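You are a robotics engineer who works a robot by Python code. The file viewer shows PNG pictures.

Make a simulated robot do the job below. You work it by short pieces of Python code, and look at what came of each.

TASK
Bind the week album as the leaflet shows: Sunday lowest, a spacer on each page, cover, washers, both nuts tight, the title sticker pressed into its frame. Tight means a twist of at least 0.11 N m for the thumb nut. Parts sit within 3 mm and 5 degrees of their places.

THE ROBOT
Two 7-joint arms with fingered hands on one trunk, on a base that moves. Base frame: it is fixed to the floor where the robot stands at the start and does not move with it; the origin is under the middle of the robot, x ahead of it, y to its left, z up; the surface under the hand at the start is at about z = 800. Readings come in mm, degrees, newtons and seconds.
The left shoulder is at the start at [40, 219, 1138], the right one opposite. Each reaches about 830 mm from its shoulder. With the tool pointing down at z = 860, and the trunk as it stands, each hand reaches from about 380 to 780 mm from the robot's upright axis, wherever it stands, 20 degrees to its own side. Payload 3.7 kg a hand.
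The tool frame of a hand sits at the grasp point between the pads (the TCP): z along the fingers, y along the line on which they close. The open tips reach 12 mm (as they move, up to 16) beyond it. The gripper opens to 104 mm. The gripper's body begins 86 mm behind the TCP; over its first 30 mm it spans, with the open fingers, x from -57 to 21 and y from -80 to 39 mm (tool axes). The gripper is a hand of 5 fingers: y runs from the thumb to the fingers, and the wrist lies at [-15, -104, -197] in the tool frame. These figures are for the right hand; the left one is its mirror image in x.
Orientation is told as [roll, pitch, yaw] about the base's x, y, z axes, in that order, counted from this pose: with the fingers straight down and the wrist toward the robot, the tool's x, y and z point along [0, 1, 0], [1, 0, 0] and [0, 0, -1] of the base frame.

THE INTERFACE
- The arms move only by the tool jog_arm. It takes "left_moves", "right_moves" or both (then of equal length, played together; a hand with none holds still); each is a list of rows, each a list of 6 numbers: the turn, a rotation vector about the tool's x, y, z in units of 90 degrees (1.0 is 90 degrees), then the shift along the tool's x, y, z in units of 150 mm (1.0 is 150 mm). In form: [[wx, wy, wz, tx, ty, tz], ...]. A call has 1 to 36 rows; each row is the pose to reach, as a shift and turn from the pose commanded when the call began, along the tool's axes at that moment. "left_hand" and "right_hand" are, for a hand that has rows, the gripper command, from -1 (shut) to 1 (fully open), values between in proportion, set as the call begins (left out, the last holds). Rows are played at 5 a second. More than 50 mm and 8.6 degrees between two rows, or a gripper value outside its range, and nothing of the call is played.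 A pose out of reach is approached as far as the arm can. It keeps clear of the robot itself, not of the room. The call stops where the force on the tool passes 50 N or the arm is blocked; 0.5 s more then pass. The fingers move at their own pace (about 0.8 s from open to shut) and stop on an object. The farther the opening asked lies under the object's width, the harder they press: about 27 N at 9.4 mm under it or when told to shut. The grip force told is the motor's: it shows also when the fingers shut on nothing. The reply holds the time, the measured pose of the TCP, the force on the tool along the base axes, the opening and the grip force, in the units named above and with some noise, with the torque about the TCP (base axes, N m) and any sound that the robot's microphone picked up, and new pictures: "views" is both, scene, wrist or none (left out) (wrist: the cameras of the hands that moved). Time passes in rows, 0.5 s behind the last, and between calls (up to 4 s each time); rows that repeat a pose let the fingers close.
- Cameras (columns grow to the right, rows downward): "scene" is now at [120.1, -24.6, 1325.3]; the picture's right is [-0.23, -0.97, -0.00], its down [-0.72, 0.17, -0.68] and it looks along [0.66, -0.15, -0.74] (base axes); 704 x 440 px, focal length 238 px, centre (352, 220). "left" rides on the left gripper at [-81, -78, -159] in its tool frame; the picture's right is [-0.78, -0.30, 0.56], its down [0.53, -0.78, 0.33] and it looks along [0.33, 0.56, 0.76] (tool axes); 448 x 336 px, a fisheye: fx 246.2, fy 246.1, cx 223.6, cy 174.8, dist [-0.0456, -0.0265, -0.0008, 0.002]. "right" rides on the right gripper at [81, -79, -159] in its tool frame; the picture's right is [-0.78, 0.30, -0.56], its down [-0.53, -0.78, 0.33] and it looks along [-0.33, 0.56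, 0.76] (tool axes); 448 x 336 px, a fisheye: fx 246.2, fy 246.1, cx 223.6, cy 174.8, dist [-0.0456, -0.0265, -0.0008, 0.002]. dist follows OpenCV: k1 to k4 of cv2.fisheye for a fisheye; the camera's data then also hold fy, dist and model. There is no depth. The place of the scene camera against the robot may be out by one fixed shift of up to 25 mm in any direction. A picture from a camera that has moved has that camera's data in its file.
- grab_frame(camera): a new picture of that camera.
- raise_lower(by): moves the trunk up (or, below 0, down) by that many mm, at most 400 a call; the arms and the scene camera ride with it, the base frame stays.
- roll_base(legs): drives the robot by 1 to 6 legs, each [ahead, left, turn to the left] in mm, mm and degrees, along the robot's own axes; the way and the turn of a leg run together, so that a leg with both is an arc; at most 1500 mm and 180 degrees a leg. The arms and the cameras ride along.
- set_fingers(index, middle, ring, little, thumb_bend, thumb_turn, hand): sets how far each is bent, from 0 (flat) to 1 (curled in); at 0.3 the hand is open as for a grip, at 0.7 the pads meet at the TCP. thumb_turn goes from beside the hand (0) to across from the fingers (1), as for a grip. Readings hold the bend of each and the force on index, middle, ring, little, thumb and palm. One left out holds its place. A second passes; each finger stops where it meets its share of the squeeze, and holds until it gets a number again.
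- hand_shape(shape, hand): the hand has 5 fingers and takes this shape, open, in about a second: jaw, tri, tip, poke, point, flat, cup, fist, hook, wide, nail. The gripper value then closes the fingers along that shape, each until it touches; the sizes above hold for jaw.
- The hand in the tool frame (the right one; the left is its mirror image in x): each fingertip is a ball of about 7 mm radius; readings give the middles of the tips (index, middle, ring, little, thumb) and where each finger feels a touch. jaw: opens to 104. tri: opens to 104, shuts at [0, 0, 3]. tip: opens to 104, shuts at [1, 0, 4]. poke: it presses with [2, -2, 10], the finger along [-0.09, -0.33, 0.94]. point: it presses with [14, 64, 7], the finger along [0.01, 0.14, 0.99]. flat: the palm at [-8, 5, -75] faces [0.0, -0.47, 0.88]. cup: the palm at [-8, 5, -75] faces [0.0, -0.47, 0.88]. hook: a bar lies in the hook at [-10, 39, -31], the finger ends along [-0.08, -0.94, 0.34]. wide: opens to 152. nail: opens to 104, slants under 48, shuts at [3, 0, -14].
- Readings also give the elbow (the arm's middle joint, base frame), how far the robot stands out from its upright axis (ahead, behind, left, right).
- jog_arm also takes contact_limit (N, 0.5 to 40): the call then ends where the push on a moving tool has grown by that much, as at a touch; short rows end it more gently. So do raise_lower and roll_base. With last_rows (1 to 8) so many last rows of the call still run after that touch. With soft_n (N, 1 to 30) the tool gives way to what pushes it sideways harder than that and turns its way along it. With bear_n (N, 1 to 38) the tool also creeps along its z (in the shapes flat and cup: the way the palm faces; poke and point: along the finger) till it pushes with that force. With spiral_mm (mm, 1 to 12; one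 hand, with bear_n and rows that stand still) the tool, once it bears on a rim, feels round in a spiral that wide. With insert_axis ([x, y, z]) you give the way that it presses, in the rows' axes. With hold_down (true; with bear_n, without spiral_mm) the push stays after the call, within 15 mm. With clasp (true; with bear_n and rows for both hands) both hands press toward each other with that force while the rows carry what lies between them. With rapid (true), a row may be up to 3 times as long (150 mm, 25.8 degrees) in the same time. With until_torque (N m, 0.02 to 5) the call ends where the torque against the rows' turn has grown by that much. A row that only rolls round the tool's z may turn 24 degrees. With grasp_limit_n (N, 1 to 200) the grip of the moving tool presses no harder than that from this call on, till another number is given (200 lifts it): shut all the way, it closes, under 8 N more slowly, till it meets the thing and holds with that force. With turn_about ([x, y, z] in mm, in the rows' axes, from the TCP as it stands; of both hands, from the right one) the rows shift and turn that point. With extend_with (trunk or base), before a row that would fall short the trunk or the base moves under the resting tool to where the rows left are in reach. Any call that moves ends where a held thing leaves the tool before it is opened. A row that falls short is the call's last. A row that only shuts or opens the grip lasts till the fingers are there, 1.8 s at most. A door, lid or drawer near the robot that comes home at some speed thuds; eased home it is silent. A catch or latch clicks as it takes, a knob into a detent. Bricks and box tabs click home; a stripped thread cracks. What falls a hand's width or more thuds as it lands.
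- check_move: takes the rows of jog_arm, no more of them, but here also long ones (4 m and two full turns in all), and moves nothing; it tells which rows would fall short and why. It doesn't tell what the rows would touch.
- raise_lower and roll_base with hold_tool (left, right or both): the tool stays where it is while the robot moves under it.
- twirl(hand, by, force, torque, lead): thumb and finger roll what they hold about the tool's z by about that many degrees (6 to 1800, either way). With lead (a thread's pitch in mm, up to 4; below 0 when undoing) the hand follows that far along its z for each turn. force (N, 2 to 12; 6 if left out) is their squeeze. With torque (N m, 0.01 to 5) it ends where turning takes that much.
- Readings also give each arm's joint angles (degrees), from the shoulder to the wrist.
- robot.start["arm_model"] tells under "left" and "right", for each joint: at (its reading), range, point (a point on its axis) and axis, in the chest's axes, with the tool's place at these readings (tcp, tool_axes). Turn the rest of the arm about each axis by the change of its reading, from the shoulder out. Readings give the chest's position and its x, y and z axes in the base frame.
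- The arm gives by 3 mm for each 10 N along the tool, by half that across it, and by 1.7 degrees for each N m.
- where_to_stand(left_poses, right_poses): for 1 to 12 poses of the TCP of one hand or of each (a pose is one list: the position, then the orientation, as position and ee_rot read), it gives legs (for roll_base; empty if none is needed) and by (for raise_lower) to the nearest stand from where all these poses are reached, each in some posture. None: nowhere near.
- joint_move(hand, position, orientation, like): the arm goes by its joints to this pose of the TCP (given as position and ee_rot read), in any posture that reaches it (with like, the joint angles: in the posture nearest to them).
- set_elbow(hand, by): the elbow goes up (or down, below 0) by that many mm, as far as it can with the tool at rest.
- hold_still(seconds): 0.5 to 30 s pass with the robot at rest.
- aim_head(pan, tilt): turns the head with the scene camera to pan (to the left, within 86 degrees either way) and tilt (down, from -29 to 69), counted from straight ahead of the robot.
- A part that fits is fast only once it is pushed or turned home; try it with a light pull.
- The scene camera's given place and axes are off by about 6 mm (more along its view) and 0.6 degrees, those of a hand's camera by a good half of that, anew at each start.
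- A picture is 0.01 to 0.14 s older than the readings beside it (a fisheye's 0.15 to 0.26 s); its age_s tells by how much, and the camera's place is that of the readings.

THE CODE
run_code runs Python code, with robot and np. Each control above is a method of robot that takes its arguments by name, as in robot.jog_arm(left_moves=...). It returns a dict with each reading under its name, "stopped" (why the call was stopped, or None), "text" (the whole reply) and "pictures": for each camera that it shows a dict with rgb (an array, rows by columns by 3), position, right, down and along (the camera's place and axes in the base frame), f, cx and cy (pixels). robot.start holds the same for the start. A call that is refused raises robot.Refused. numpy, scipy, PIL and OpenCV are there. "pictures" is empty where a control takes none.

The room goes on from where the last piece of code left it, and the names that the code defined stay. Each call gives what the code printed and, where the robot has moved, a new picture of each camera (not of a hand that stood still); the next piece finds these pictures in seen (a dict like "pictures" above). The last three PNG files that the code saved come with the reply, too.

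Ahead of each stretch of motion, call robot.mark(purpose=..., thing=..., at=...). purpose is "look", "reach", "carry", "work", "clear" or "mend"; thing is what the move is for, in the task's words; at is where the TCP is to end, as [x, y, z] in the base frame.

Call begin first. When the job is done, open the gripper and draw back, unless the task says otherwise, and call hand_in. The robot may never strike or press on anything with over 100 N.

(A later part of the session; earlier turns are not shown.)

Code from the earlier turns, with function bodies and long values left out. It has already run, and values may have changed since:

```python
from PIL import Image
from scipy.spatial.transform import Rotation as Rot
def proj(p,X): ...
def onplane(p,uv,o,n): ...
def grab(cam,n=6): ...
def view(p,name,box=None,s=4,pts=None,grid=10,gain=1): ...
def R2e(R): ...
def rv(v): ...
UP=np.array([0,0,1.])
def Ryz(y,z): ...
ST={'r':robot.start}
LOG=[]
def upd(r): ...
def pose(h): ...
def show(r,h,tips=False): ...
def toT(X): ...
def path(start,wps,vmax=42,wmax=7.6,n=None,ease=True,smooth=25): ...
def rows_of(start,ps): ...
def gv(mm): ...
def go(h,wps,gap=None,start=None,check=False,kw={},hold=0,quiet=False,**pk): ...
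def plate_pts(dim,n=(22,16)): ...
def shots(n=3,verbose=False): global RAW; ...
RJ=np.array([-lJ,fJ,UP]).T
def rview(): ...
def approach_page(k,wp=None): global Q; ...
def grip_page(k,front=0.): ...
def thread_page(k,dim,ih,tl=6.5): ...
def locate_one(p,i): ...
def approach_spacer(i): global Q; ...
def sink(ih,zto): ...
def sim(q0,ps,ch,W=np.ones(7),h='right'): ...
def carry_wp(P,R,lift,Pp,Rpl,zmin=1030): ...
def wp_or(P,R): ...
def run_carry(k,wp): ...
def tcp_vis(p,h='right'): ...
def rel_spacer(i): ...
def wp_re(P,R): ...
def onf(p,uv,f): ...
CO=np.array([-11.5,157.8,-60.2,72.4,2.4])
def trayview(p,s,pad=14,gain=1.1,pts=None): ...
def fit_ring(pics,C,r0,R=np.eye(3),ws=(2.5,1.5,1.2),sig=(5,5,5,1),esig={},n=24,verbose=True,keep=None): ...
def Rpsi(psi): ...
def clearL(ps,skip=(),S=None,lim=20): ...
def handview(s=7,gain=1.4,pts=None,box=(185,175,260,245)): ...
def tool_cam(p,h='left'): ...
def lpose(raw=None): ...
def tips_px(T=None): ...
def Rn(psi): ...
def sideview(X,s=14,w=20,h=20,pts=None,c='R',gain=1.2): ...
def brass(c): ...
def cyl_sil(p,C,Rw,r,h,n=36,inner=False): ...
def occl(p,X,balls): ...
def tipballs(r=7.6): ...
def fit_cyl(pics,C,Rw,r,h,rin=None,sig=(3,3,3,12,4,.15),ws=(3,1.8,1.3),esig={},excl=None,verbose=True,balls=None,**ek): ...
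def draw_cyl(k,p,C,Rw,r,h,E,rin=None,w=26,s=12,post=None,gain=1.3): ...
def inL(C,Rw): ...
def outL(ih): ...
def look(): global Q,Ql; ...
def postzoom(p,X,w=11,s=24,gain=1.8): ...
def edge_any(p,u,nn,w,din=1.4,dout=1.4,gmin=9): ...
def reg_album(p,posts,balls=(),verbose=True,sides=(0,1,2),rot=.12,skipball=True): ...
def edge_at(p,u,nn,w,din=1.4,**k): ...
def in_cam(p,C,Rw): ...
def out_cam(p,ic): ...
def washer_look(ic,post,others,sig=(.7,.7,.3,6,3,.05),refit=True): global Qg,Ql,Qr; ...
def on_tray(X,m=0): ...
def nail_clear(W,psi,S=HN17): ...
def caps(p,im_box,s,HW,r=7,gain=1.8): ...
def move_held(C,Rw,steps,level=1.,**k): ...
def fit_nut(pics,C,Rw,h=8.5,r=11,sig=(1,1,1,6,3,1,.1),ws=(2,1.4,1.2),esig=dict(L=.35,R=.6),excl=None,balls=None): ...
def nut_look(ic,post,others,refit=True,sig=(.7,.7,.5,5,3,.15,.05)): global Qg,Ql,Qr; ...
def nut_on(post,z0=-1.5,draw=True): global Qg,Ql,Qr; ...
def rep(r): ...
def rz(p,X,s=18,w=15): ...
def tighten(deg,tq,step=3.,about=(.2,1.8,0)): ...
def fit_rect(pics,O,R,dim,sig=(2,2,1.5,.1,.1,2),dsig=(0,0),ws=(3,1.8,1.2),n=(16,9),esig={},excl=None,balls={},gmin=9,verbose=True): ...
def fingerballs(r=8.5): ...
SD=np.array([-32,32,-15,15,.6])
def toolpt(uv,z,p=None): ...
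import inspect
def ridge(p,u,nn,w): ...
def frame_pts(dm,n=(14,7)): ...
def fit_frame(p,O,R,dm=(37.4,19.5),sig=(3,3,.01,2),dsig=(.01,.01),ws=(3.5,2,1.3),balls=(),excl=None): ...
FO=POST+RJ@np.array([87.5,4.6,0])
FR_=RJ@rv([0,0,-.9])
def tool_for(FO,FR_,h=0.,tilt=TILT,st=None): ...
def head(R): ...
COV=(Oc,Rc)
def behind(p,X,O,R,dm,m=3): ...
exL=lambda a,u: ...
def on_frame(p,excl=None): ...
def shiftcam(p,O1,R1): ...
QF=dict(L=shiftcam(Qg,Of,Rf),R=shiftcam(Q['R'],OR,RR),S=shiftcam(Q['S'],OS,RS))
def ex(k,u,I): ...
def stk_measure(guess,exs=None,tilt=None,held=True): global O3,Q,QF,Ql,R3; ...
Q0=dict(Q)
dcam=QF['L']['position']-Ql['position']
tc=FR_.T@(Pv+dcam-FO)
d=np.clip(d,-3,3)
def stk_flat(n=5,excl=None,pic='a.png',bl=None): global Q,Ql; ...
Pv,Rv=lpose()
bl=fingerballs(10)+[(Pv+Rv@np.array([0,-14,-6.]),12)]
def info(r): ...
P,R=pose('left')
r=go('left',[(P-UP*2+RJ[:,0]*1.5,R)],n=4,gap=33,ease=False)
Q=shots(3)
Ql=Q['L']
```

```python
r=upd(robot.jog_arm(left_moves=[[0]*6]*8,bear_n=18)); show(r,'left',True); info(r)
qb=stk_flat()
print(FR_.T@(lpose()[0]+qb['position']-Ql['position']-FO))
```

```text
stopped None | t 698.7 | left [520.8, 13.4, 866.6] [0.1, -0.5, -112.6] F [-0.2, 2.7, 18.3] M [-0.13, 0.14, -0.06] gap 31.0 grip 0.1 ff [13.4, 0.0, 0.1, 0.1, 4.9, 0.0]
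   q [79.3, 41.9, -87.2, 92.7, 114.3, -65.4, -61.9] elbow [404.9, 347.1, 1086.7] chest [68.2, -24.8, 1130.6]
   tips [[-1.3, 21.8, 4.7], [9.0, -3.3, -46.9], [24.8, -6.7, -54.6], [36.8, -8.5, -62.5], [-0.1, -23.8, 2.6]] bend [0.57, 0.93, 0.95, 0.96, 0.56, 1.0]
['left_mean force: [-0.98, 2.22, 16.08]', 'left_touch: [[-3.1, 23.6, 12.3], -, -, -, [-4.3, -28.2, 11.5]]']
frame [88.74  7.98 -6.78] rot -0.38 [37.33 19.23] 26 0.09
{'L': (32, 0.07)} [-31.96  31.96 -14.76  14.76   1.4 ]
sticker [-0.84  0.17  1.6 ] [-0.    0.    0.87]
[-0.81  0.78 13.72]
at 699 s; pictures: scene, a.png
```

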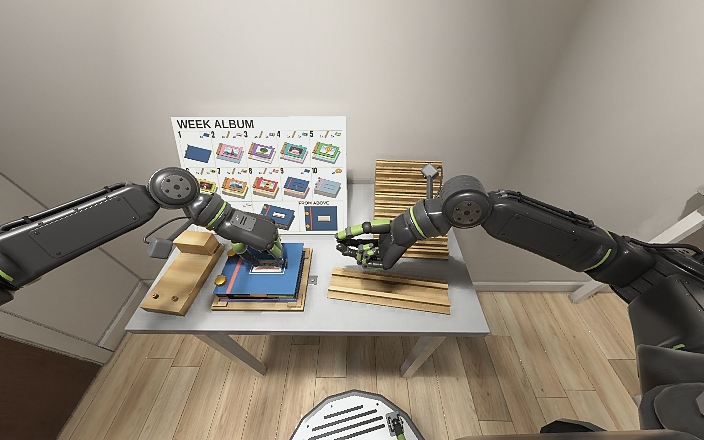

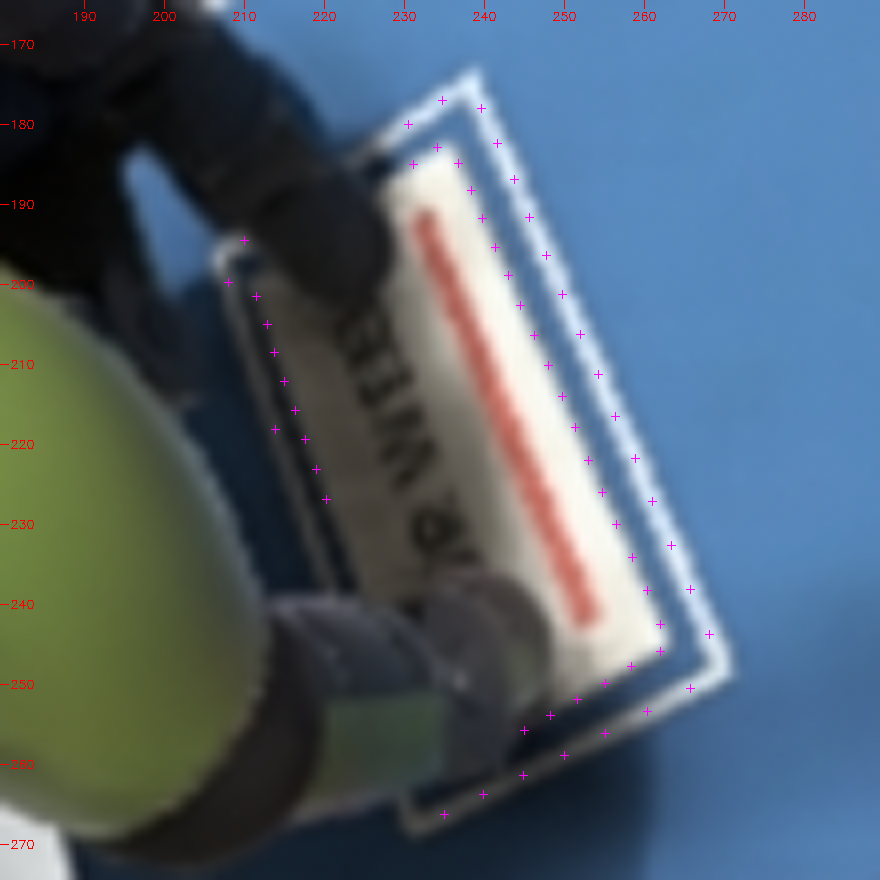

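```python
rows=[[0]*6]*3+[[0,0,0,0,y/150,0] for y in (1,2,3,3.5,3.5,3.5)]
r=upd(robot.jog_arm(left_moves=rows,bear_n=4)); show(r,'left',True); info(r)
print('force in jig axes',RJ.T@np.array(r['left_mean force']))
qb=stk_flat()
print(FR_.T@(lpose()[0]+qb['position']-Ql['position']-FO))
view(Q['S'],'c.png',(200,232,320,312),8,pts=proj(Q['S'],plate_pts(CO,(10,8))[0]@COV[1].T+COV[0]))
```

```text
stopped None | t 700.8 | left [520.1, 11.4, 867.6] [0.0, -0.1, -112.5] F [-0.7, 0.5, 4.0] M [0.01, -0.01, 0.02] gap 33.9 grip 0.1 ff [1.7, 0.0, 0.0, 0.0, 2.3, 0.1]
   q [79.4, 41.6, -87.1, 93.2, 113.7, -65.4, -60.8] elbow [411.6, 345.3, 1084.9] chest [70.4, -26.2, 1131.8]
   tips [[-0.7, 23.4, 4.1], [9.0, -3.3, -46.9], [24.8, -6.7, -54.6], [36.8, -8.5, -62.5], [-0.3, -24.8, 3.0]] bend [0.57, 0.93, 0.95, 0.96, 0.57, 1.0]
['left_mean force: [0.5, 0.68, 3.42]', 'left_touch: [[-2.6, 25.1, 11.9], -, -, -, [-3.9, -28.3, 11.7]]']
force in jig axes [-0.82  0.22  3.42]
frame [88.8   5.49 -6.78] rot -0.46 [37.27 19.24] 26 0.08
{'L': (35, 0.09)} [-31.94  31.94 -14.8   14.8    1.4 ]
sticker [-0.83  0.14  1.6 ] [-0.    0.    0.88]
[ 2.25  1.71 13.32]
at 701 s; pictures: scene, a.png, c.png
```

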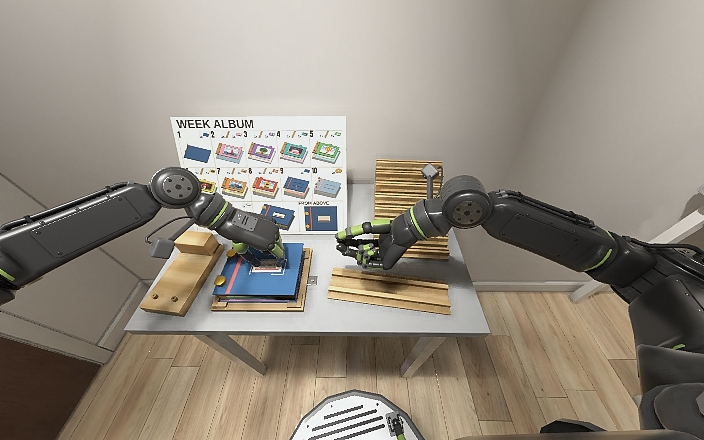

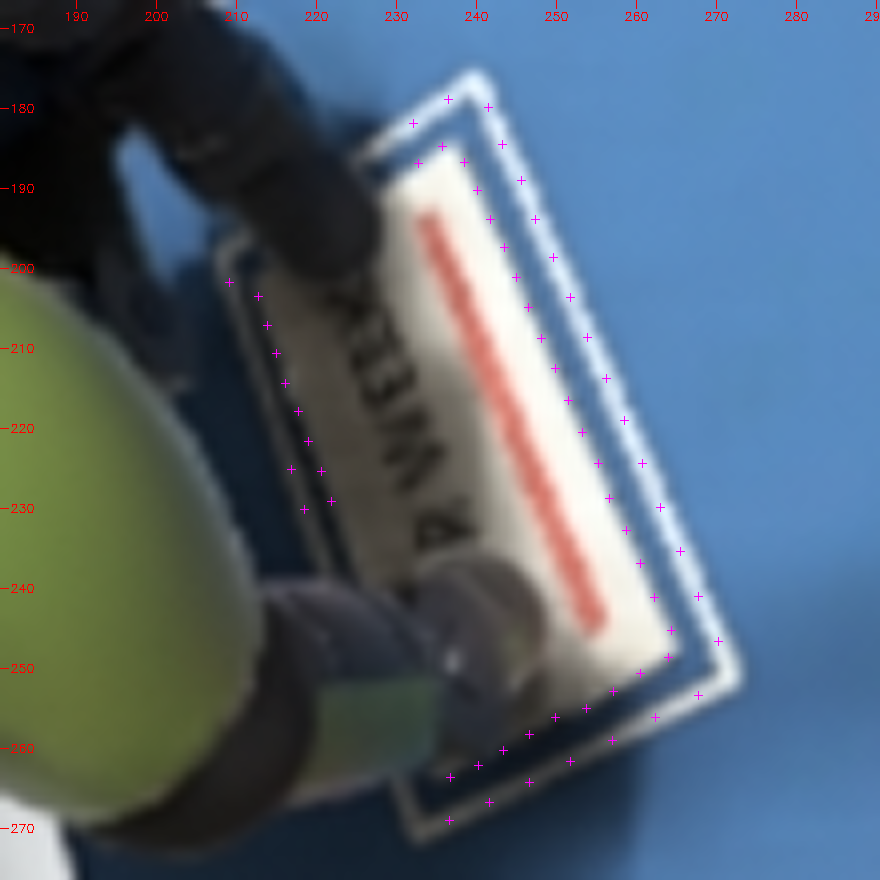

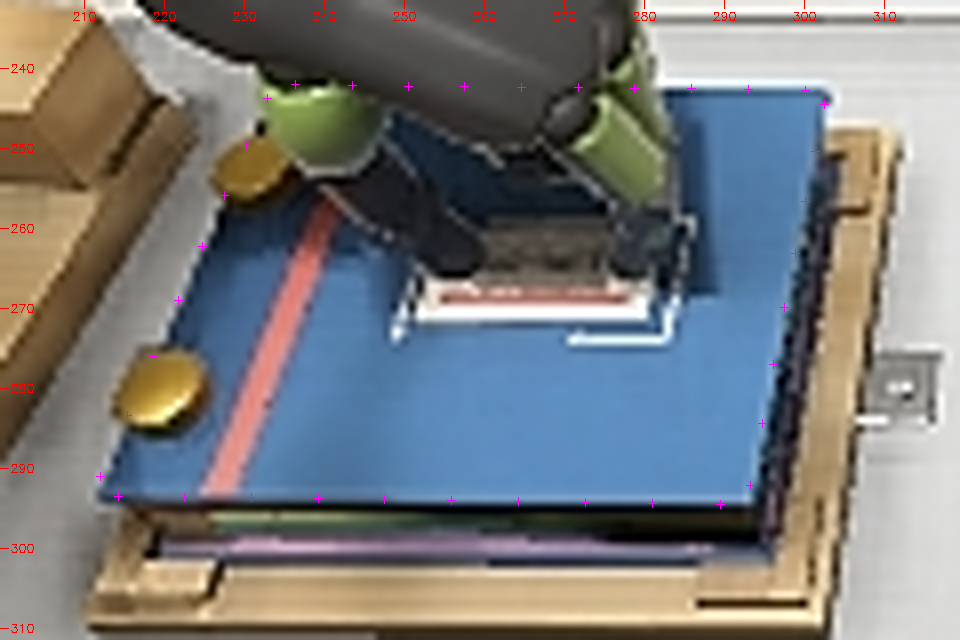

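```python
print([ (l['clock'],{k:v for k,v in l.items() if 'sound' in k or 'mic' in k or 'hear' in k}) for l in LOG[-8:]])
P,R=pose('left')
rows=rows_of((P,R),[(P+UP*z,R) for z in (4,5,5,3)])
r=upd(robot.jog_arm(left_moves=rows,left_hand=gv(59))); show(r,'left',True); info(r)
rows=[[0]*6]*3+[[0,0,0,0,y/150,0] for y in (1,2,3,4,4,4)]
r=upd(robot.jog_arm(left_moves=rows,bear_n=2.5)); show(r,'left',True); info(r)
print('force in jig axes',RJ.T@np.array(r['left_mean force']))
qb=stk_flat()
print(FR_.T@(lpose()[0]+qb['position']-Ql['position']-FO))
```

```text
[(688.6, {}), (690.1, {}), (692.2, {}), (693.9, {}), (695.1, {}), (696.8, {}), (698.7, {}), (700.8, {})]
stopped None | t 702.1 | left [519.6, 12.2, 868.4] [0.0, -0.1, -112.6] F [-0.3, 0.1, 0.5] M [-0.02, 0.02, 0.01] gap 61.0 grip 0.1 ff [0.0, 0.0, 0.0, 0.0, 0.0, 0.0]
   q [79.5, 41.7, -86.9, 93.5, 113.8, -65.6, -60.6] elbow [411.1, 346.2, 1089.5] chest [70.7, -26.3, 1131.8]
   tips [[0.1, 36.5, 3.4], [9.0, -3.3, -46.9], [24.8, -6.7, -54.6], [36.8, -8.5, -62.5], [-0.3, -37.6, 3.2]] bend [0.47, 0.93, 0.95, 0.96, 0.46, 1.0]
[]
stopped None | t 704.2 | left [519.3, 7.9, 863.7] [0.0, -0.1, -112.6] F [0.6, 1.6, 3.1] M [0.03, -0.02, 0.0] gap 60.0 grip 0.1 ff [1.1, 0.0, 0.1, 0.1, 1.6, 0.0]
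   q [79.1, 41.2, -87.1, 93.5, 113.2, -65.1, -60.3] elbow [410.9, 341.3, 1083.2] chest [70.5, -26.1, 1131.8]
   tips [[0.0, 35.8, 4.3], [9.0, -3.3, -46.9], [24.8, -6.7, -54.6], [36.8, -8.5, -62.5], [-0.3, -37.6, 3.2]] bend [0.47, 0.93, 0.95, 0.96, 0.46, 1.0]
['left_mean force: [0.32, 1.15, 3.12]', 'left_touch: [[-3.1, 38.8, 12.1], -, -, -, [0.2, -38.3, 10.1]]']
force in jig axes [-1.19 -0.12  3.12]
frame [88.53  4.96 -6.78] rot -0.29 [37.34 19.24] 26 0.07
{'L': (35, 0.06)} [-31.95  31.95 -14.79  14.79   1.4 ]
sticker [-0.7   0.18  1.6 ] [-0.    0.    0.59]
[ 5.76  0.9  11.5 ]
at 704 s; pictures: scene, left, a.png
```

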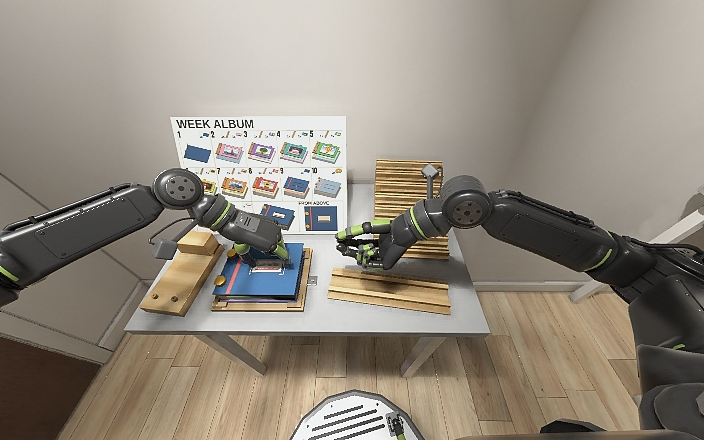

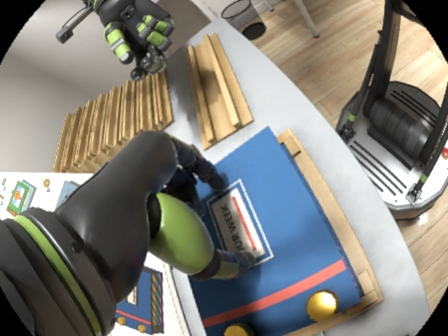

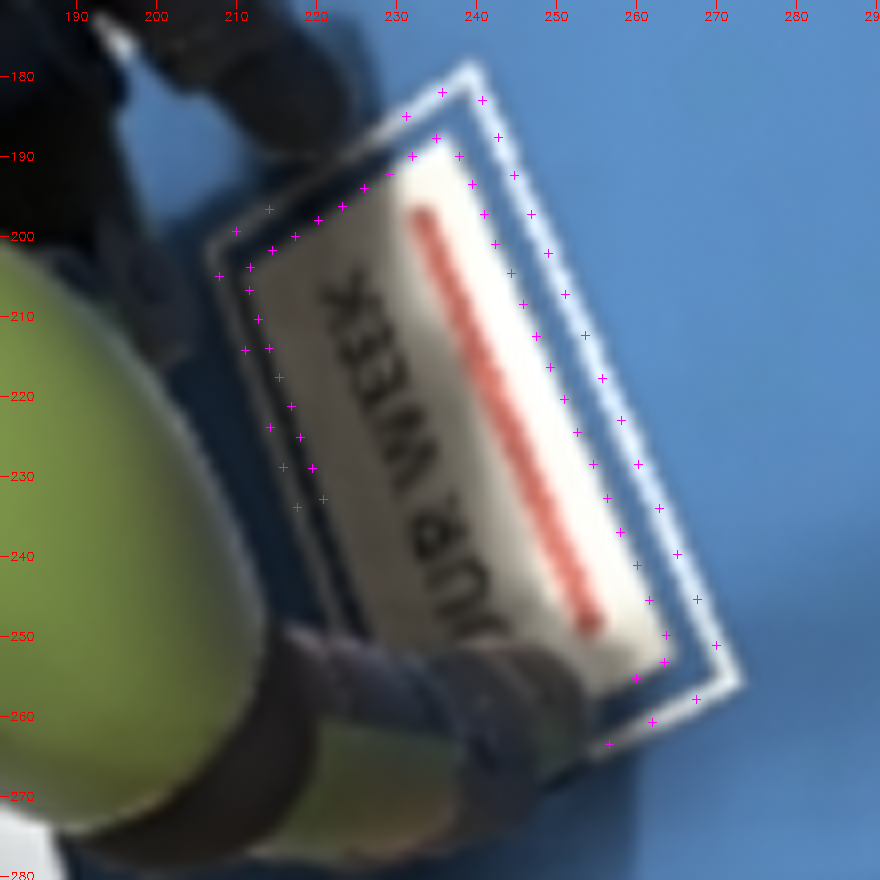

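```python
rows=[[0,0,0,0,y/150,0] for y in (1,2,3,4,4.5,4.5,4.5)]
r=upd(robot.jog_arm(left_moves=rows,contact_limit=3)); show(r,'left',True); info(r)
print('force in jig axes',RJ.T@np.array(r.get('left_mean force',r['left_force'])))
qb=stk_flat()
print(FR_.T@(lpose()[0]+qb['position']-Ql['position']-FO))
```

```text
stopped None | t 706.1 | left [516.8, 3.5, 864.9] [0.0, -0.1, -112.6] F [0.0, 0.2, 2.8] M [0.09, -0.04, 0.01] gap 57.4 grip 0.1 ff [0.4, 0.0, 0.0, 0.0, 2.3, 0.0]
   q [79.1, 40.8, -87.1, 93.9, 112.9, -64.7, -59.5] elbow [413.9, 340.7, 1086.2] chest [70.3, -26.5, 1131.8]
   tips [[-1.0, 36.7, 3.8], [9.0, -3.3, -46.9], [24.8, -6.7, -54.6], [36.8, -8.5, -62.5], [-0.2, -33.1, 2.4]] bend [0.47, 0.93, 0.95, 0.96, 0.49, 1.0]
['left_mean force: [0.54, -0.05, 1.95]', 'left_touch: [[-3.8, 40.3, 12.0], -, -, -, [-1.9, -36.7, 11.3]]']
force in jig axes [-0.15  0.52  1.95]
frame [88.88  5.63 -6.78] rot -0.44 [37.28 19.15] 30 0.59
{'L': (21, 0.51)} [-32.01  32.01 -15.33  15.33   1.4 ]
sticker [-0.96  0.59  1.6 ] [ 0.   -0.    2.38]
[11.69  0.05 11.37]
at 706 s; pictures: scene, left, a.png
```

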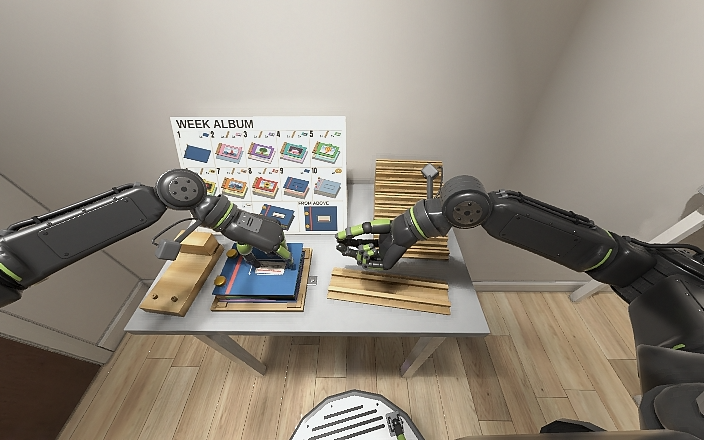

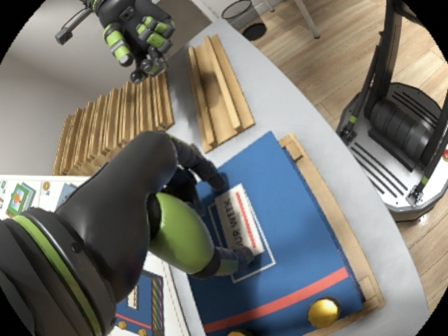

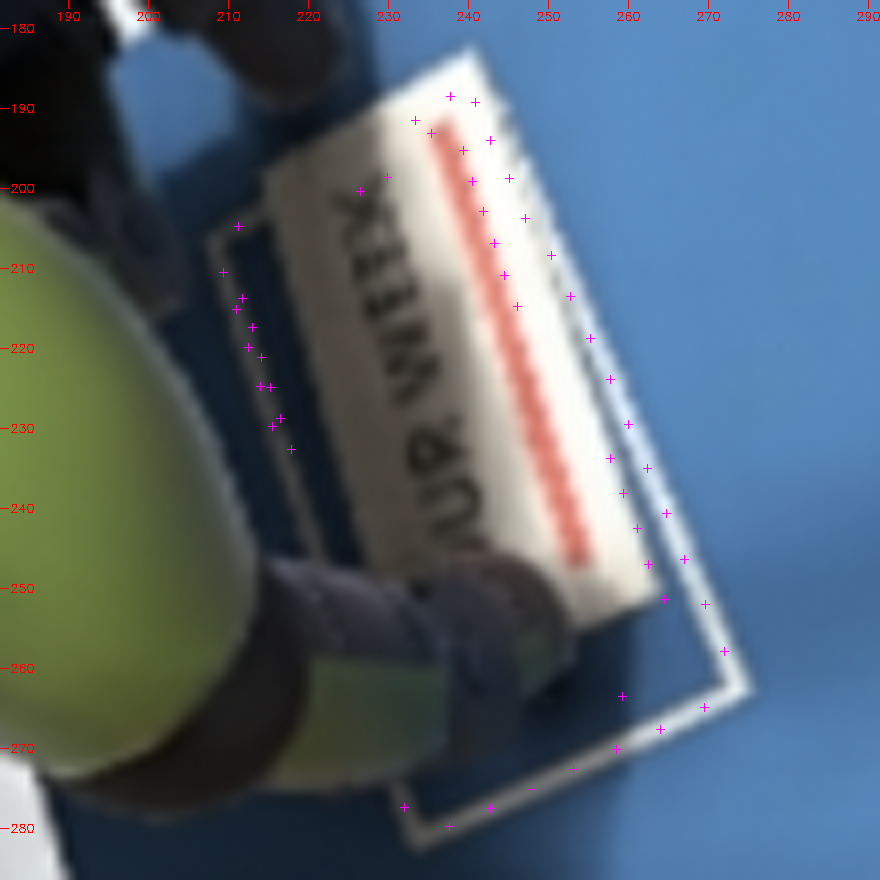

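```python
def stk_flat(guess=(-1,0,0),n=5,pic='a.png',bl=None,new=True,ws=(2,1.3,1.1),fx=None):
    global Q,Ql,SREL
    if new: Q=shots(n); Ql=Q['L']
    bl=fingerballs(10) if bl is None else bl
    Qg=reg_album(Ql,[],balls=bl,sides=(0,1,2,3),verbose=False)
    Os=FO+FR_@np.array([guess[0],guess[1],1.6]); Rs=FR_@rv([0,0,guess[2]])
    Of,Rf,df,Ef=fit_frame(Qg,FO+RJ@[1,0.5,0],FR_@rv([0,0,.4]),dm=(37.3,19.25),ws=(2.5,1.5,1.3),balls=bl,dsig=(.1,.1),excl=lambda a,u:behind(Qg,FO+FR_@a,Os,Rs,SD,2.2))
    q=shiftcam(Qg,Of,Rf)
    def ex(k,u,I):
        a=FR_.T@(np.reshape(onplane(q,u,FO,UP),-1)-FO); return (abs(abs(a[0])-37.3)<2.6 and abs(a[1])<21) or (abs(abs(a[1])-19.25)<2.6 and abs(a[0])<39)
    O3,R3,dm,E=fit_rect(dict(L=q),Os,Rs,[-32,32,-14.85,14.85,1.4],sig=(2,2,.01,.01,.01,2),dsig=(.1,.1),ws=ws,balls=dict(L=bl),excl=ex)
    SREL=(FR_.T@(O3-FO),Rot.from_matrix(FR_.T@R3).as_rotvec(degrees=True)[2]); print('sticker',SREL)
    Pv,Rv=lpose(); Pq=Pv+q['position']-Ql['position']; print('tcp in frame',FR_.T@(Pq-FO),'tool heading',np.degrees(np.arctan2((FR_.T@Rv[:,1])[1],(FR_.T@Rv[:,1])[0])).round(2))
    c=proj(q,FO)[0]; view(q,pic,(c[0]-58,c[1]-58,c[0]+58,c[1]+58),8,pts=np.r_[proj(q,plate_pts(dm,(10,6))[0]@R3.T+O3),np.array([e[1] for e in Ef])])
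    return q
qb=stk_flat((7.5,-3,-4),new=False,ws=(3,2,1.3,1.1))
Rg=grab('right',6); Sg=grab('scene',4)
view(Rg,'b.png',(0,50,170,230),6,gain=1.0)
view(Sg,'c.png',(185,195,350,315),6)
```

```text
frame [88.91  5.55 -6.78] rot -0.74 [37.28 19.26] 21 0.07
{'L': (23, 0.08)} [-31.97  31.97 -14.85  14.85   1.4 ]
sticker (array([ 7.85, -2.71,  1.6 ]), np.float64(-3.837702413114456))
tcp in frame [12.1  -0.26 11.37] tool heading -0.43
at 706 s; pictures: a.png, b.png, c.png
```

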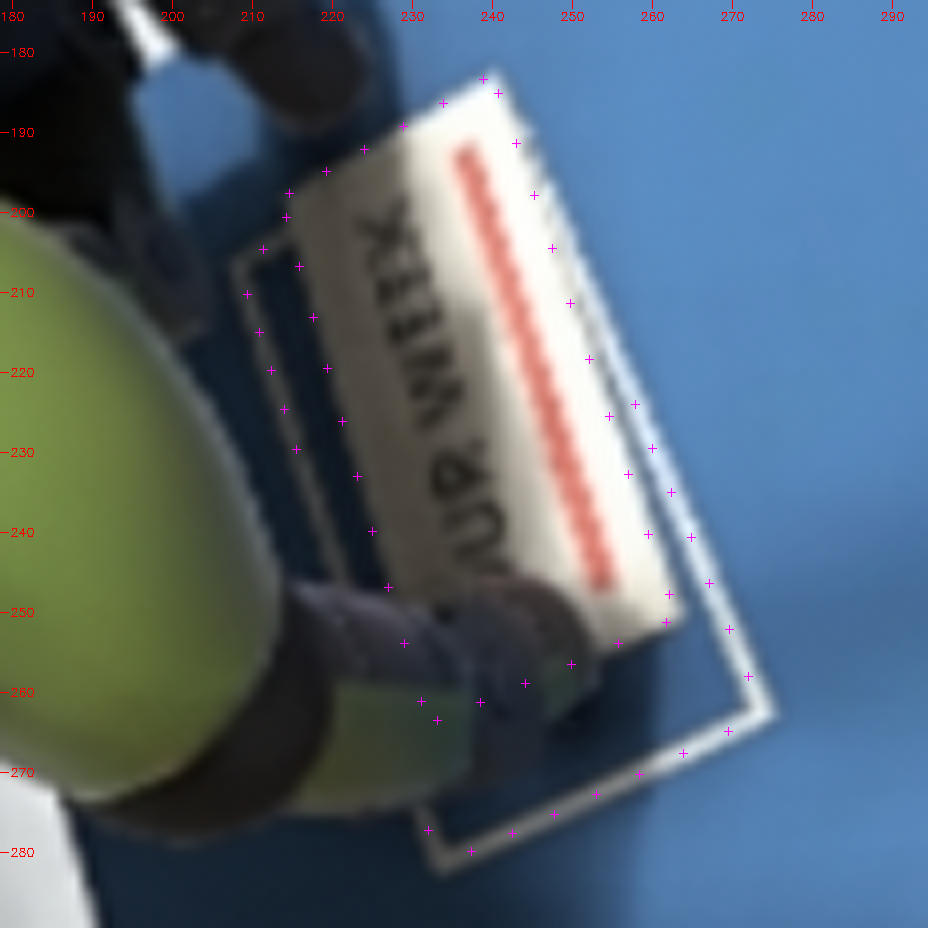

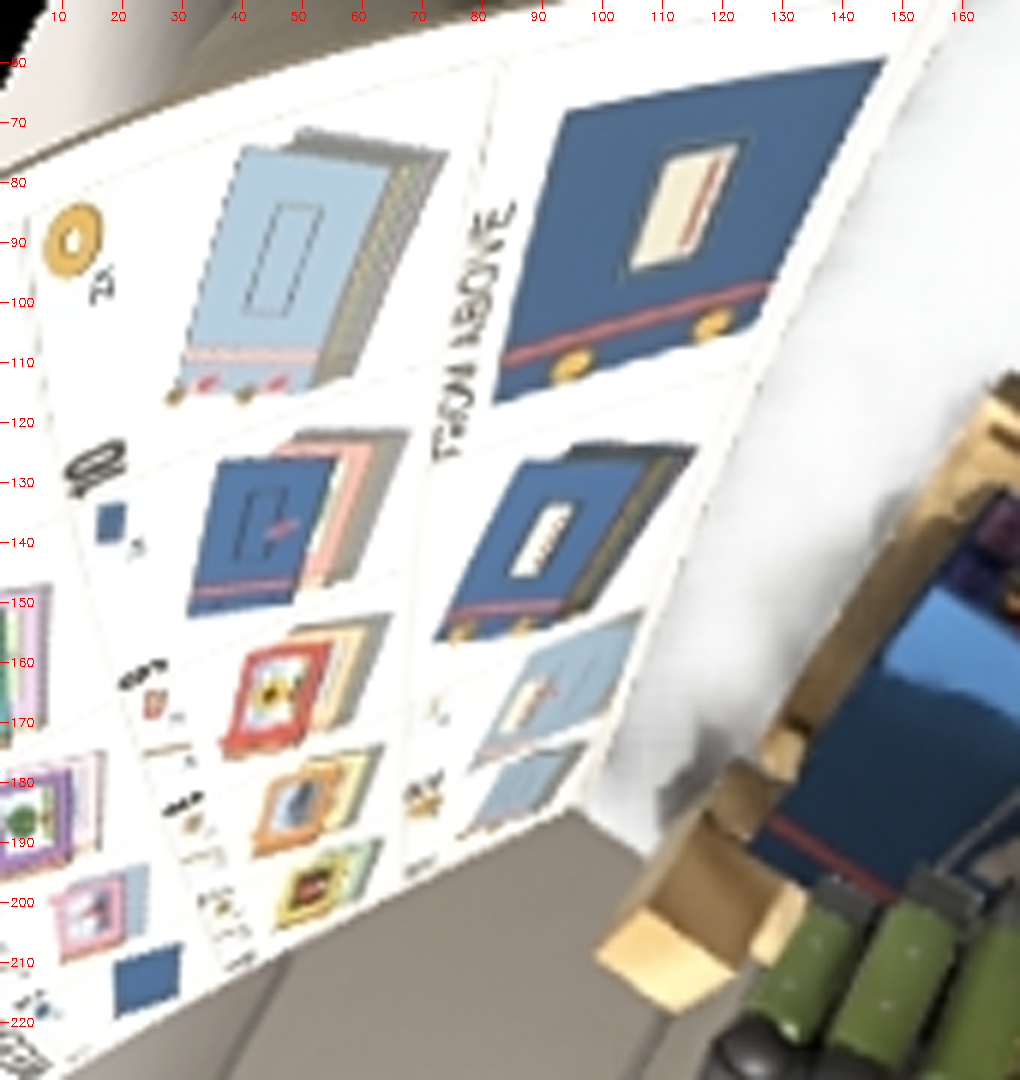

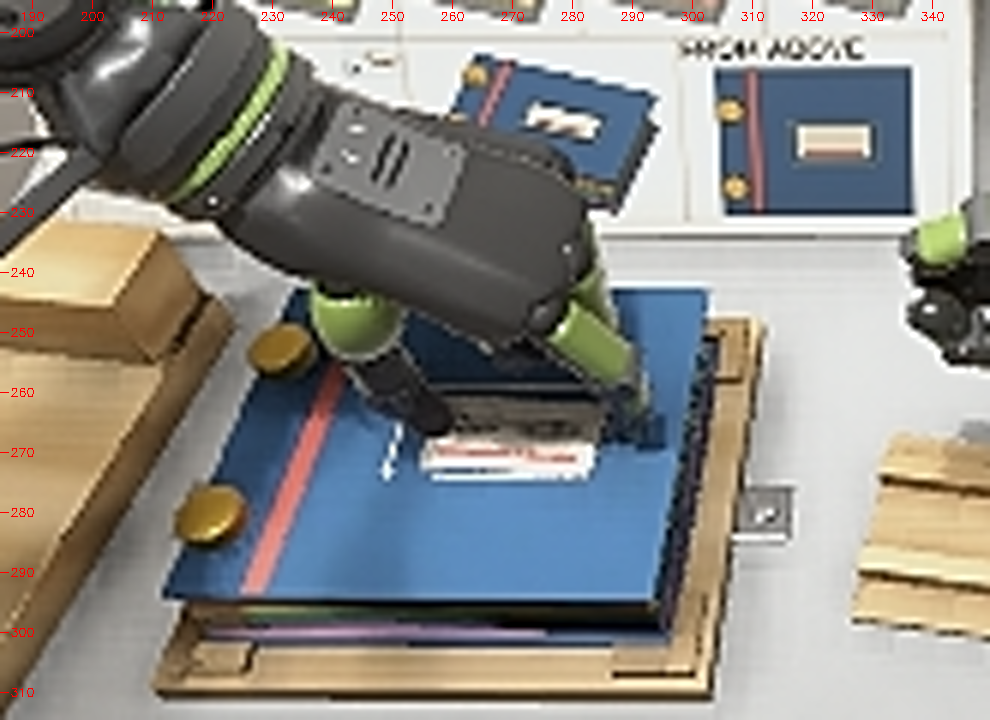

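```python
for l in LOG:
    for h in ('left','right'):
        if l.get(h+'_shape')=='nail' and h+'_fingertips' in l and (h=='left' or l['clock']%7<1):
            t=l[h+'_fingertips']; print(h[0],l['clock'],'gap',l[h+'_finger_gap'],'grip',l[h+'_gripper_force'],t[0],t[4],'z',l[h+'_position'][2],'rot',l[h+'_ee_rot'],'ff',l[h+'_finger forces'][0],l[h+'_finger forces'][4],l.get(h+'_touch',''))
```

```text
l 374.9 gap 98.9 grip 0.0 [-0.1, 57.7, 2.7] [0.7, -59.4, 2.1] z 930.4 rot [0.0, 0.1, -60.2] ff 0.0 0.1 
l 376.9 gap 26.4 grip 0.0 [-1.9, 20.1, -13.8] [-2.2, -19.5, -15.9] z 845.3 rot [-0.3, 0.0, -63.9] ff 0.0 0.1 
l 378.4 gap 26.5 grip 0.0 [-1.9, 20.1, -13.8] [-1.9, -20.3, -15.0] z 821.4 rot [0.4, -0.1, -64.6] ff 0.0 0.1 
l 379.3 gap 26.5 grip 0.1 [-1.9, 20.1, -13.8] [-1.9, -20.3, -15.0] z 817.4 rot [0.4, -0.1, -64.6] ff 1.0 0.0 [[-6.2, 17.0, -7.4], None, None, None, None]
l 380.3 gap 25.6 grip 0.0 [-1.9, 20.1, -13.8] [-1.9, -20.3, -15.0] z 817.4 rot [0.4, -0.2, -64.7] ff 4.2 0.0 [[-6.1, 16.9, -7.1], None, None, None, None]
l 381.6 gap 11.0 grip 4.6 [-3.9, 7.1, -14.6] [-1.9, -19.3, -15.0] z 818.9 rot [0.4, -0.1, -64.7] ff 3.3 0.8 [[-4.2, 4.0, -8.3], None, None, None, [-4.4, -14.0, -8.4]]
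l 382.7 gap 0.0 grip 3.4 [-5.4, 4.1, -14.1] [-3.0, -8.0, -15.2] z 824.5 rot [0.4, -0.1, -64.7] ff 0.1 0.1 
l 383.7 gap 24.6 grip 0.1 [-1.6, 19.3, -13.7] [-1.5, -20.1, -15.3] z 823.1 rot [-0.1, -1.7, -64.7] ff 0.0 0.0 
l 385.1 gap 25.3 grip 0.0 [-1.6, 19.3, -13.7] [-1.5, -20.1, -15.3] z 817.9 rot [-0.1, -1.6, -64.7] ff 0.0 2.8 [None, None, None, None, [0.1, -21.6, -8.8]]
l 386.1 gap 25.3 grip 0.0 [-1.6, 19.3, -13.7] [-1.5, -20.1, -15.3] z 817.7 rot [-0.2, -0.9, -64.8] ff 0.6 2.1 [[-6.3, 15.1, -6.9], None, None, None, [-0.8, -20.9, -7.3]]
l 387.4 gap 10.2 grip 5.5 [-4.6, 10.7, -14.4] [-2.9, -13.4, -14.7] z 817.6 rot [-0.2, -1.0, -64.8] ff 8.0 6.1 [[-3.8, 9.6, -8.0], None, None, None, [-2.2, -8.4, -7.8]]
l 388.8 gap 8.4 grip 2.7 [-4.1, 10.6, -13.5] [-2.9, -13.4, -14.7] z 844.4 rot [-0.2, -0.9, -64.8] ff 3.8 3.7 [[-2.8, 6.0, -7.5], None, None, None, [-5.2, -9.3, -8.1]]
l 390.9 gap 7.9 grip 5.2 [-3.6, 9.4, -12.9] [-2.9, -13.4, -14.7] z 873.7 rot [0.0, -0.8, -22.0] ff 4.8 4.7 [[-2.0, 6.1, -7.0], None, None, None, [-3.3, -9.2, -6.7]]
l 392.2 gap 7.9 grip 4.9 [-3.6, 9.4, -12.9] [-2.9, -13.4, -14.7] z 858.3 rot [0.0, -0.6, -22.1] ff 4.8 4.7 [[-1.7, 6.2, -7.2], None, None, None, [-3.1, -8.7, -7.4]]
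l 393.1 gap 7.9 grip 4.9 [-3.6, 9.4, -12.9] [-2.9, -13.4, -14.7] z 853.7 rot [0.0, -0.6, -22.1] ff 4.9 4.9 [[-1.1, 5.3, -7.1], None, None, None, [-3.0, -9.2, -7.2]]
l 394.4 gap 7.5 grip 4.9 [-3.6, 9.4, -12.9] [-2.9, -13.4, -14.7] z 849.2 rot [0.0, -0.6, -22.1] ff 4.9 5.4 [[-1.4, 5.8, -7.5], None, None, None, [-2.9, -8.8, -7.6]]
l 395.5 gap 7.5 grip 5.0 [-3.6, 9.4, -12.9] [-2.9, -13.4, -14.7] z 847.2 rot [0.0, -0.6, -22.1] ff 4.8 5.6 [[-2.5, 5.8, -6.9], None, None, None, [-3.1, -9.1, -7.9]]
l 397.4 gap 18.0 grip 0.1 [-2.7, 15.8, -14.4] [-2.9, -16.8, -14.4] z 863.1 rot [0.0, -0.6, -22.1] ff 0.0 0.1 
l 400.1 gap 18.0 grip 0.0 [-2.7, 15.8, -14.4] [-2.9, -16.8, -14.4] z 844.9 rot [0.1, -1.0, 39.1] ff 0.0 0.1 
l 402.3 gap 18.0 grip 0.1 [-2.7, 15.8, -14.4] [-2.9, -16.8, -14.4] z 830.5 rot [-0.4, -0.9, 50.8] ff 0.0 0.0 
l 403.6 gap 18.3 grip 0.1 [-2.7, 15.8, -14.4] [-2.9, -16.8, -14.4] z 819.2 rot [-0.5, -0.9, 50.7] ff 0.4 0.0 
l 404.9 gap 17.7 grip 0.0 [-2.7, 15.8, -14.4] [-2.3, -16.0, -14.5] z 819.0 rot [-0.6, -0.9, 50.7] ff 1.8 2.2 [[-6.3, 11.8, -7.1], None, None, None, [-1.7, -17.4, -7.4]]
l 406.2 gap 9.7 grip 5.0 [-3.0, 11.5, -14.2] [-2.8, -13.0, -14.8] z 820.2 rot [-0.5, -1.0, 50.7] ff 6.0 4.9 [[-3.8, 8.2, -6.5], None, None, None, [-2.4, -9.3, -7.8]]
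l 407.4 gap 8.5 grip 3.0 [-3.7, 11.6, -13.4] [-2.8, -13.0, -14.8] z 841.2 rot [-0.5, -1.0, 50.5] ff 2.5 2.6 [[-2.1, 6.6, -8.1], None, None, None, [-2.2, -8.4, -7.7]]
l 410.1 gap 8.4 grip 3.4 [-3.7, 11.6, -13.4] [-2.8, -13.0, -14.8] z 870.0 rot [-0.4, -0.3, -17.8] ff 2.6 2.5 [[-1.9, 6.4, -7.0], None, None, None, [-2.4, -8.7, -7.3]]
l 411.3 gap 8.4 grip 2.8 [-3.7, 11.6, -13.4] [-2.8, -13.0, -14.8] z 856.6 rot [-0.3, -0.3, -17.6] ff 2.5 2.5 [[-1.8, 5.9, -7.3], None, None, None, [-1.7, -8.5, -8.1]]
l 412.4 gap 8.4 grip 3.0 [-3.7, 11.6, -13.4] [-2.8, -13.0, -14.8] z 854.2 rot [-0.3, -0.3, -17.6] ff 2.3 2.7 [[-2.7, 5.8, -6.8], None, None, None, [-2.6, -8.8, -8.7]]
l 413.5 gap 8.3 grip 3.1 [-3.7, 11.6, -13.4] [-2.8, -13.0, -14.8] z 850.5 rot [-0.2, -0.3, -17.6] ff 2.6 2.5 [[-1.5, 6.7, -6.8], None, None, None, [-3.2, -8.5, -7.6]]
l 414.5 gap 8.3 grip 2.7 [-3.7, 11.6, -13.4] [-2.8, -13.0, -14.8] z 847.0 rot [-0.2, -0.4, -17.8] ff 2.6 2.4 [[-3.0, 6.4, -7.1], None, None, None, [-4.1, -9.4, -7.5]]
l 416.3 gap 32.5 grip 0.2 [-1.7, 23.8, -13.8] [-2.1, -24.0, -13.8] z 863.6 rot [-0.2, -0.4, -17.8] ff 0.1 0.1 
l 418.9 gap 32.5 grip 0.1 [-1.7, 23.8, -13.8] [-2.1, -24.0, -13.8] z 834.2 rot [0.4, -0.9, -30.0] ff 0.1 0.0 
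l 420.4 gap 33.0 grip 0.1 [-1.7, 23.8, -13.8] [-2.9, -24.6, -14.8] z 819.1 rot [0.4, -0.9, -30.0] ff 0.0 1.6 [None, None, None, None, [-1.2, -25.4, -6.3]]
l 421.7 gap 18.0 grip 8.6 [-3.4, 15.1, -14.1] [-2.4, -16.6, -16.0] z 817.1 rot [0.2, -0.7, -30.0] ff 6.8 6.2 [[-2.9, 11.0, -15.0], None, None, None, [-3.2, -12.7, -16.2]]
l 424.7 gap 15.9 grip 7.9 [-2.6, 15.1, -13.5] [-2.8, -17.7, -15.2] z 871.4 rot [-0.3, -0.9, -14.2] ff 9.0 8.9 [[-1.5, 11.1, -13.9], None, None, None, [-2.3, -11.0, -15.4]]
l 426.9 gap 15.5 grip 7.9 [-3.1, 13.8, -13.7] [-3.4, -17.0, -14.2] z 854.6 rot [6.4, -0.4, -14.3] ff 8.3 8.3 [[-2.0, 9.8, -14.1], None, None, None, [-2.6, -12.3, -15.2]]
l 429.2 gap 15.7 grip 8.3 [-3.1, 13.8, -13.7] [-1.9, -17.9, -14.8] z 849.0 rot [6.4, -0.3, -14.5] ff 9.2 7.9 [[-2.4, 9.6, -15.1], None, None, None, [-3.6, -12.2, -15.1]]
l 431.2 gap 24.3 grip 0.0 [-3.5, 19.7, -14.2] [-2.0, -20.1, -15.0] z 848.5 rot [0.0, -1.1, -13.8] ff 0.0 0.0 
l 457.5 gap 25.5 grip 0.1 [-5.1, 20.9, -12.1] [-1.5, -20.4, -15.4] z 847.5 rot [0.0, -1.2, -13.8] ff 0.0 0.0 
l 526.0 gap 37.1 grip 0.0 [-1.5, 22.6, -14.6] [-2.7, -23.9, -16.1] z 841.3 rot [-0.1, 0.6, 130.1] ff 0.0 9.3 [None, None, None, None, [0.1, -27.5, -9.0]]
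l 533.7 gap 31.5 grip 0.1 [-1.5, 22.6, -14.6] [-2.2, -23.5, -15.2] z 835.0 rot [-0.1, -0.7, 23.5] ff 0.0 0.1 
l 535.2 gap 31.7 grip 0.0 [-1.5, 22.6, -14.6] [-2.2, -23.5, -15.2] z 818.6 rot [-0.2, -0.8, 23.6] ff 1.3 0.0 [[-6.1, 19.3, -6.9], None, None, None, None]
l 536.5 gap 18.6 grip 3.6 [-3.0, 14.9, -13.7] [-2.3, -17.0, -15.8] z 817.2 rot [-0.2, -0.8, 23.5] ff 6.4 5.2 [[-5.8, 12.2, -12.9], None, None, None, [-4.7, -11.9, -16.2]]
l 539.2 gap 18.6 grip 3.2 [-3.0, 14.9, -13.7] [-2.7, -17.6, -15.0] z 864.7 rot [0.2, -0.3, -1.7] ff 3.6 3.6 [[-5.6, 11.2, -14.7], None, None, None, [-4.0, -12.2, -15.2]]
l 540.5 gap 18.6 grip 3.4 [-3.0, 14.9, -13.7] [-2.7, -17.6, -15.0] z 856.4 rot [4.3, -1.6, -1.9] ff 3.5 3.7 [[-5.4, 11.4, -14.3], None, None, None, [-3.8, -12.3, -15.5]]
l 542.5 gap 18.2 grip 4.9 [-3.0, 14.9, -13.7] [-3.4, -18.2, -15.0] z 849.6 rot [4.3, -1.6, -1.9] ff 2.6 5.2 [[-3.9, 10.0, -15.8], None, None, None, [-3.2, -12.1, -16.0]]
l 544.6 gap 24.4 grip 0.1 [-1.7, 18.9, -14.2] [-2.2, -19.9, -14.6] z 849.2 rot [-0.1, -1.0, -2.2] ff 0.0 0.0 
l 600.2 gap 25.9 grip 0.1 [-2.9, 20.1, -14.8] [-4.2, -20.6, -14.5] z 847.4 rot [0.0, -1.0, -2.2] ff 0.1 0.0 
l 645.7 gap 23.7 grip 0.0 [-2.8, 19.3, -14.6] [-3.7, -16.6, -14.6] z 844.2 rot [-0.3, -1.1, 11.8] ff 1.1 3.3 [[-5.3, 14.5, -7.6], None, None, None, [0.1, -18.8, -8.0]]
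l 647.0 gap 24.3 grip 0.1 [-2.4, 19.3, -13.9] [-3.1, -19.9, -14.8] z 882.5 rot [0.2, 0.0, 17.7] ff 0.0 0.1
at 706 s; pictures: none, as the robot has not moved
```

```python
P,R=pose('left')
Pv,Rv=lpose(); Pq=Pv+qb['position']-Ql['position']
print('reading - true',RJ.T@(P-Pq))
Cs=FO+FR_@np.r_[SREL[0][:2],0]; Rs=FR_@rv([0,0,SREL[1]])
Rn=Ryz(Rs[:,1],-UP)@rv([.8,0,0])
print(R2e(Rn) if 'R2e' in globals() else '')
NM=np.array([-2.8,-1.5,-7.2])   # middle between the nail ends, tool frame
Pn=Cs-Rn@NM
hover=Pn+UP*42
wl=[(P+UP*14,R),(hover,Rn)]
go('left',wl+[(Pn,Rn)],check=True)
ps=path((P,R),wl); print(len(ps),clearL(ps+[(Pn,Rn)],lim=90))
Pr,Rr=pose('right'); tipsR=np.array(ST['r']['right_fingertips'])@Rr.T+Pr
cam=np.array([p+r_@np.array([-81,-78,-159.]) for p,r_ in ps+[(Pn,Rn)]])
print('left camera to right tips',np.linalg.norm(cam[:,None]-tipsR[None],axis=2).min(1).round(0))
print(toT(cam[-1]),toT(tipsR[0]),toT(Pr+Rr@np.array([81,-79,-159.])))
[l for l in [k for k in globals() if 'sim' in k or 'ik' in k.lower()]]
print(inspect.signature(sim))
```

```text
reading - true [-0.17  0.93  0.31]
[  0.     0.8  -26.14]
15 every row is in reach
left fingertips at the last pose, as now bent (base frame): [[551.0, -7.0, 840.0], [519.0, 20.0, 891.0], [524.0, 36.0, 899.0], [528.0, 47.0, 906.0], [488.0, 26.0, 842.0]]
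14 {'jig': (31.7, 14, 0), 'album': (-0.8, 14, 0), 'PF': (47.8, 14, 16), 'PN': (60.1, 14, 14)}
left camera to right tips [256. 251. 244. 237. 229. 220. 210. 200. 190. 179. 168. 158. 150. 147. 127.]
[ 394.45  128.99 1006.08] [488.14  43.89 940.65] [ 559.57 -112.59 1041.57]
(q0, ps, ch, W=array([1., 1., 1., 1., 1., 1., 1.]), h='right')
at 706 s; pictures: scene
```

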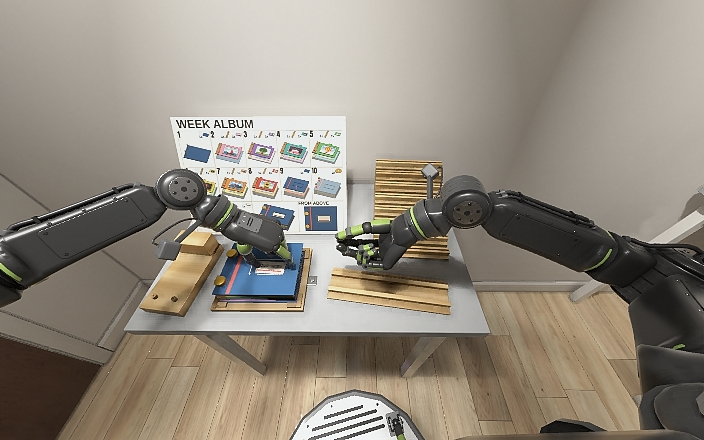

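```python
Rn=Ryz(Rs[:,1],-UP)@rv([-.8,0,0]); print(R2e(Rn))
Pn=Cs-Rn@NM; hover=Pn+UP*42
robot.mark(purpose='mend',thing='title sticker',at=[float(x) for x in Pn])
r=go('left',[(P+UP*14,R),(hover,Rn)],smooth=8,vmax=20)
r=upd(robot.hand_shape(shape='nail',hand='left')); show(r,'left',True)
r=go('left',[(Pn+UP*22,Rn)],gap=37,n=5); print(r['left_fingertips'])
r=go('left',[(Pn+UP*8,Rn)],n=3,ease=False,kw=dict(contact_limit=3)); print(r['left_fingertips'])
Q=shots(5); Ql=Q['L']
view(Ql,'b.png',None,2,grid=50)
qb=stk_flat((7.85,-2.7,-3.8),new=False)
```

```text
[  0.    -0.8  -26.14]
stopped None | t 709.5 | left [519.4, 9.8, 887.2] [-0.2, -0.8, -26.0] F [0.3, 1.0, -0.3] M [-0.02, -0.02, 0.02] gap 59.2 grip 0.2 ff [0.0, 0.0, 0.0, 0.1, 0.0, 0.1]
   q [83.0, 45.5, -92.2, 125.8, 46.6, -71.1, 69.6] elbow [402.1, 365.2, 1099.6] chest [70.4, -26.2, 1131.3]
stopped None | t 710.4 | left [519.4, 9.7, 887.2] [-0.1, -0.9, -25.8] F [-0.1, -0.2, 0.2] M [0.03, 0.0, -0.01] gap 102.0 grip 0.0 ff [0.0, 0.1, 0.1, 0.1, 0.1, 0.1]
   q [83.0, 45.5, -92.1, 125.8, 46.6, -71.3, 69.7] elbow [402.4, 359.9, 1101.4] chest [70.4, -26.2, 1131.3]
   tips [[0.0, 57.0, 2.7], [9.0, -3.3, -46.9], [24.8, -6.7, -54.6], [36.8, -8.5, -62.5], [-0.3, -58.9, 1.9]] bend [0.31, 0.93, 0.95, 0.96, 0.33, 0.97]
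stopped None | t 711.9 | left [515.2, 11.3, 868.1] [-0.1, -0.8, -26.5] F [0.4, -0.2, -0.8] M [-0.02, 0.01, -0.02] gap 37.3 grip 0.0 ff [0.0, 0.1, 0.0, 0.0, 0.0, 0.0]
   q [80.5, 45.6, -93.2, 125.5, 43.5, -69.8, 70.0] elbow [400.0, 362.0, 1091.8] chest [70.4, -26.2, 1131.3]
[[-1.8, 23.1, -13.4], [9.0, -3.3, -46.9], [25.5, -7.1, -56.5], [35.6, -8.2, -61.7], [-0.8, -27.2, -15.6]]
stopped None | t 712.8 | left [520.0, 8.8, 854.8] [-0.1, -0.7, -26.4] F [1.0, 0.4, -0.5] M [0.03, -0.01, 0.02] gap 37.0 grip 0.1 ff [0.1, 0.0, 0.0, 0.0, 0.1, 0.0]
   q [78.6, 44.9, -93.9, 123.9, 41.3, -68.6, 70.1] elbow [401.4, 361.4, 1079.4] chest [70.5, -26.3, 1131.3]
[[-1.9, 26.4, -13.6], [9.0, -3.3, -46.9], [25.3, -7.0, -55.7], [35.6, -8.2, -61.7], [-0.9, -26.1, -15.4]]
frame [88.65  4.93 -6.78] rot -0.64 [37.3  19.25] 9 0.07
{'L': (12, 0.03)} [-32.    32.   -14.85  14.85   1.4 ]
sticker (array([ 7.09, -2.94,  1.6 ]), np.float64(-3.8506894457075083))
tcp in frame [ 3.78 -0.89  4.49] tool heading 85.81
at 713 s; pictures: scene, left, b.png, a.png
```

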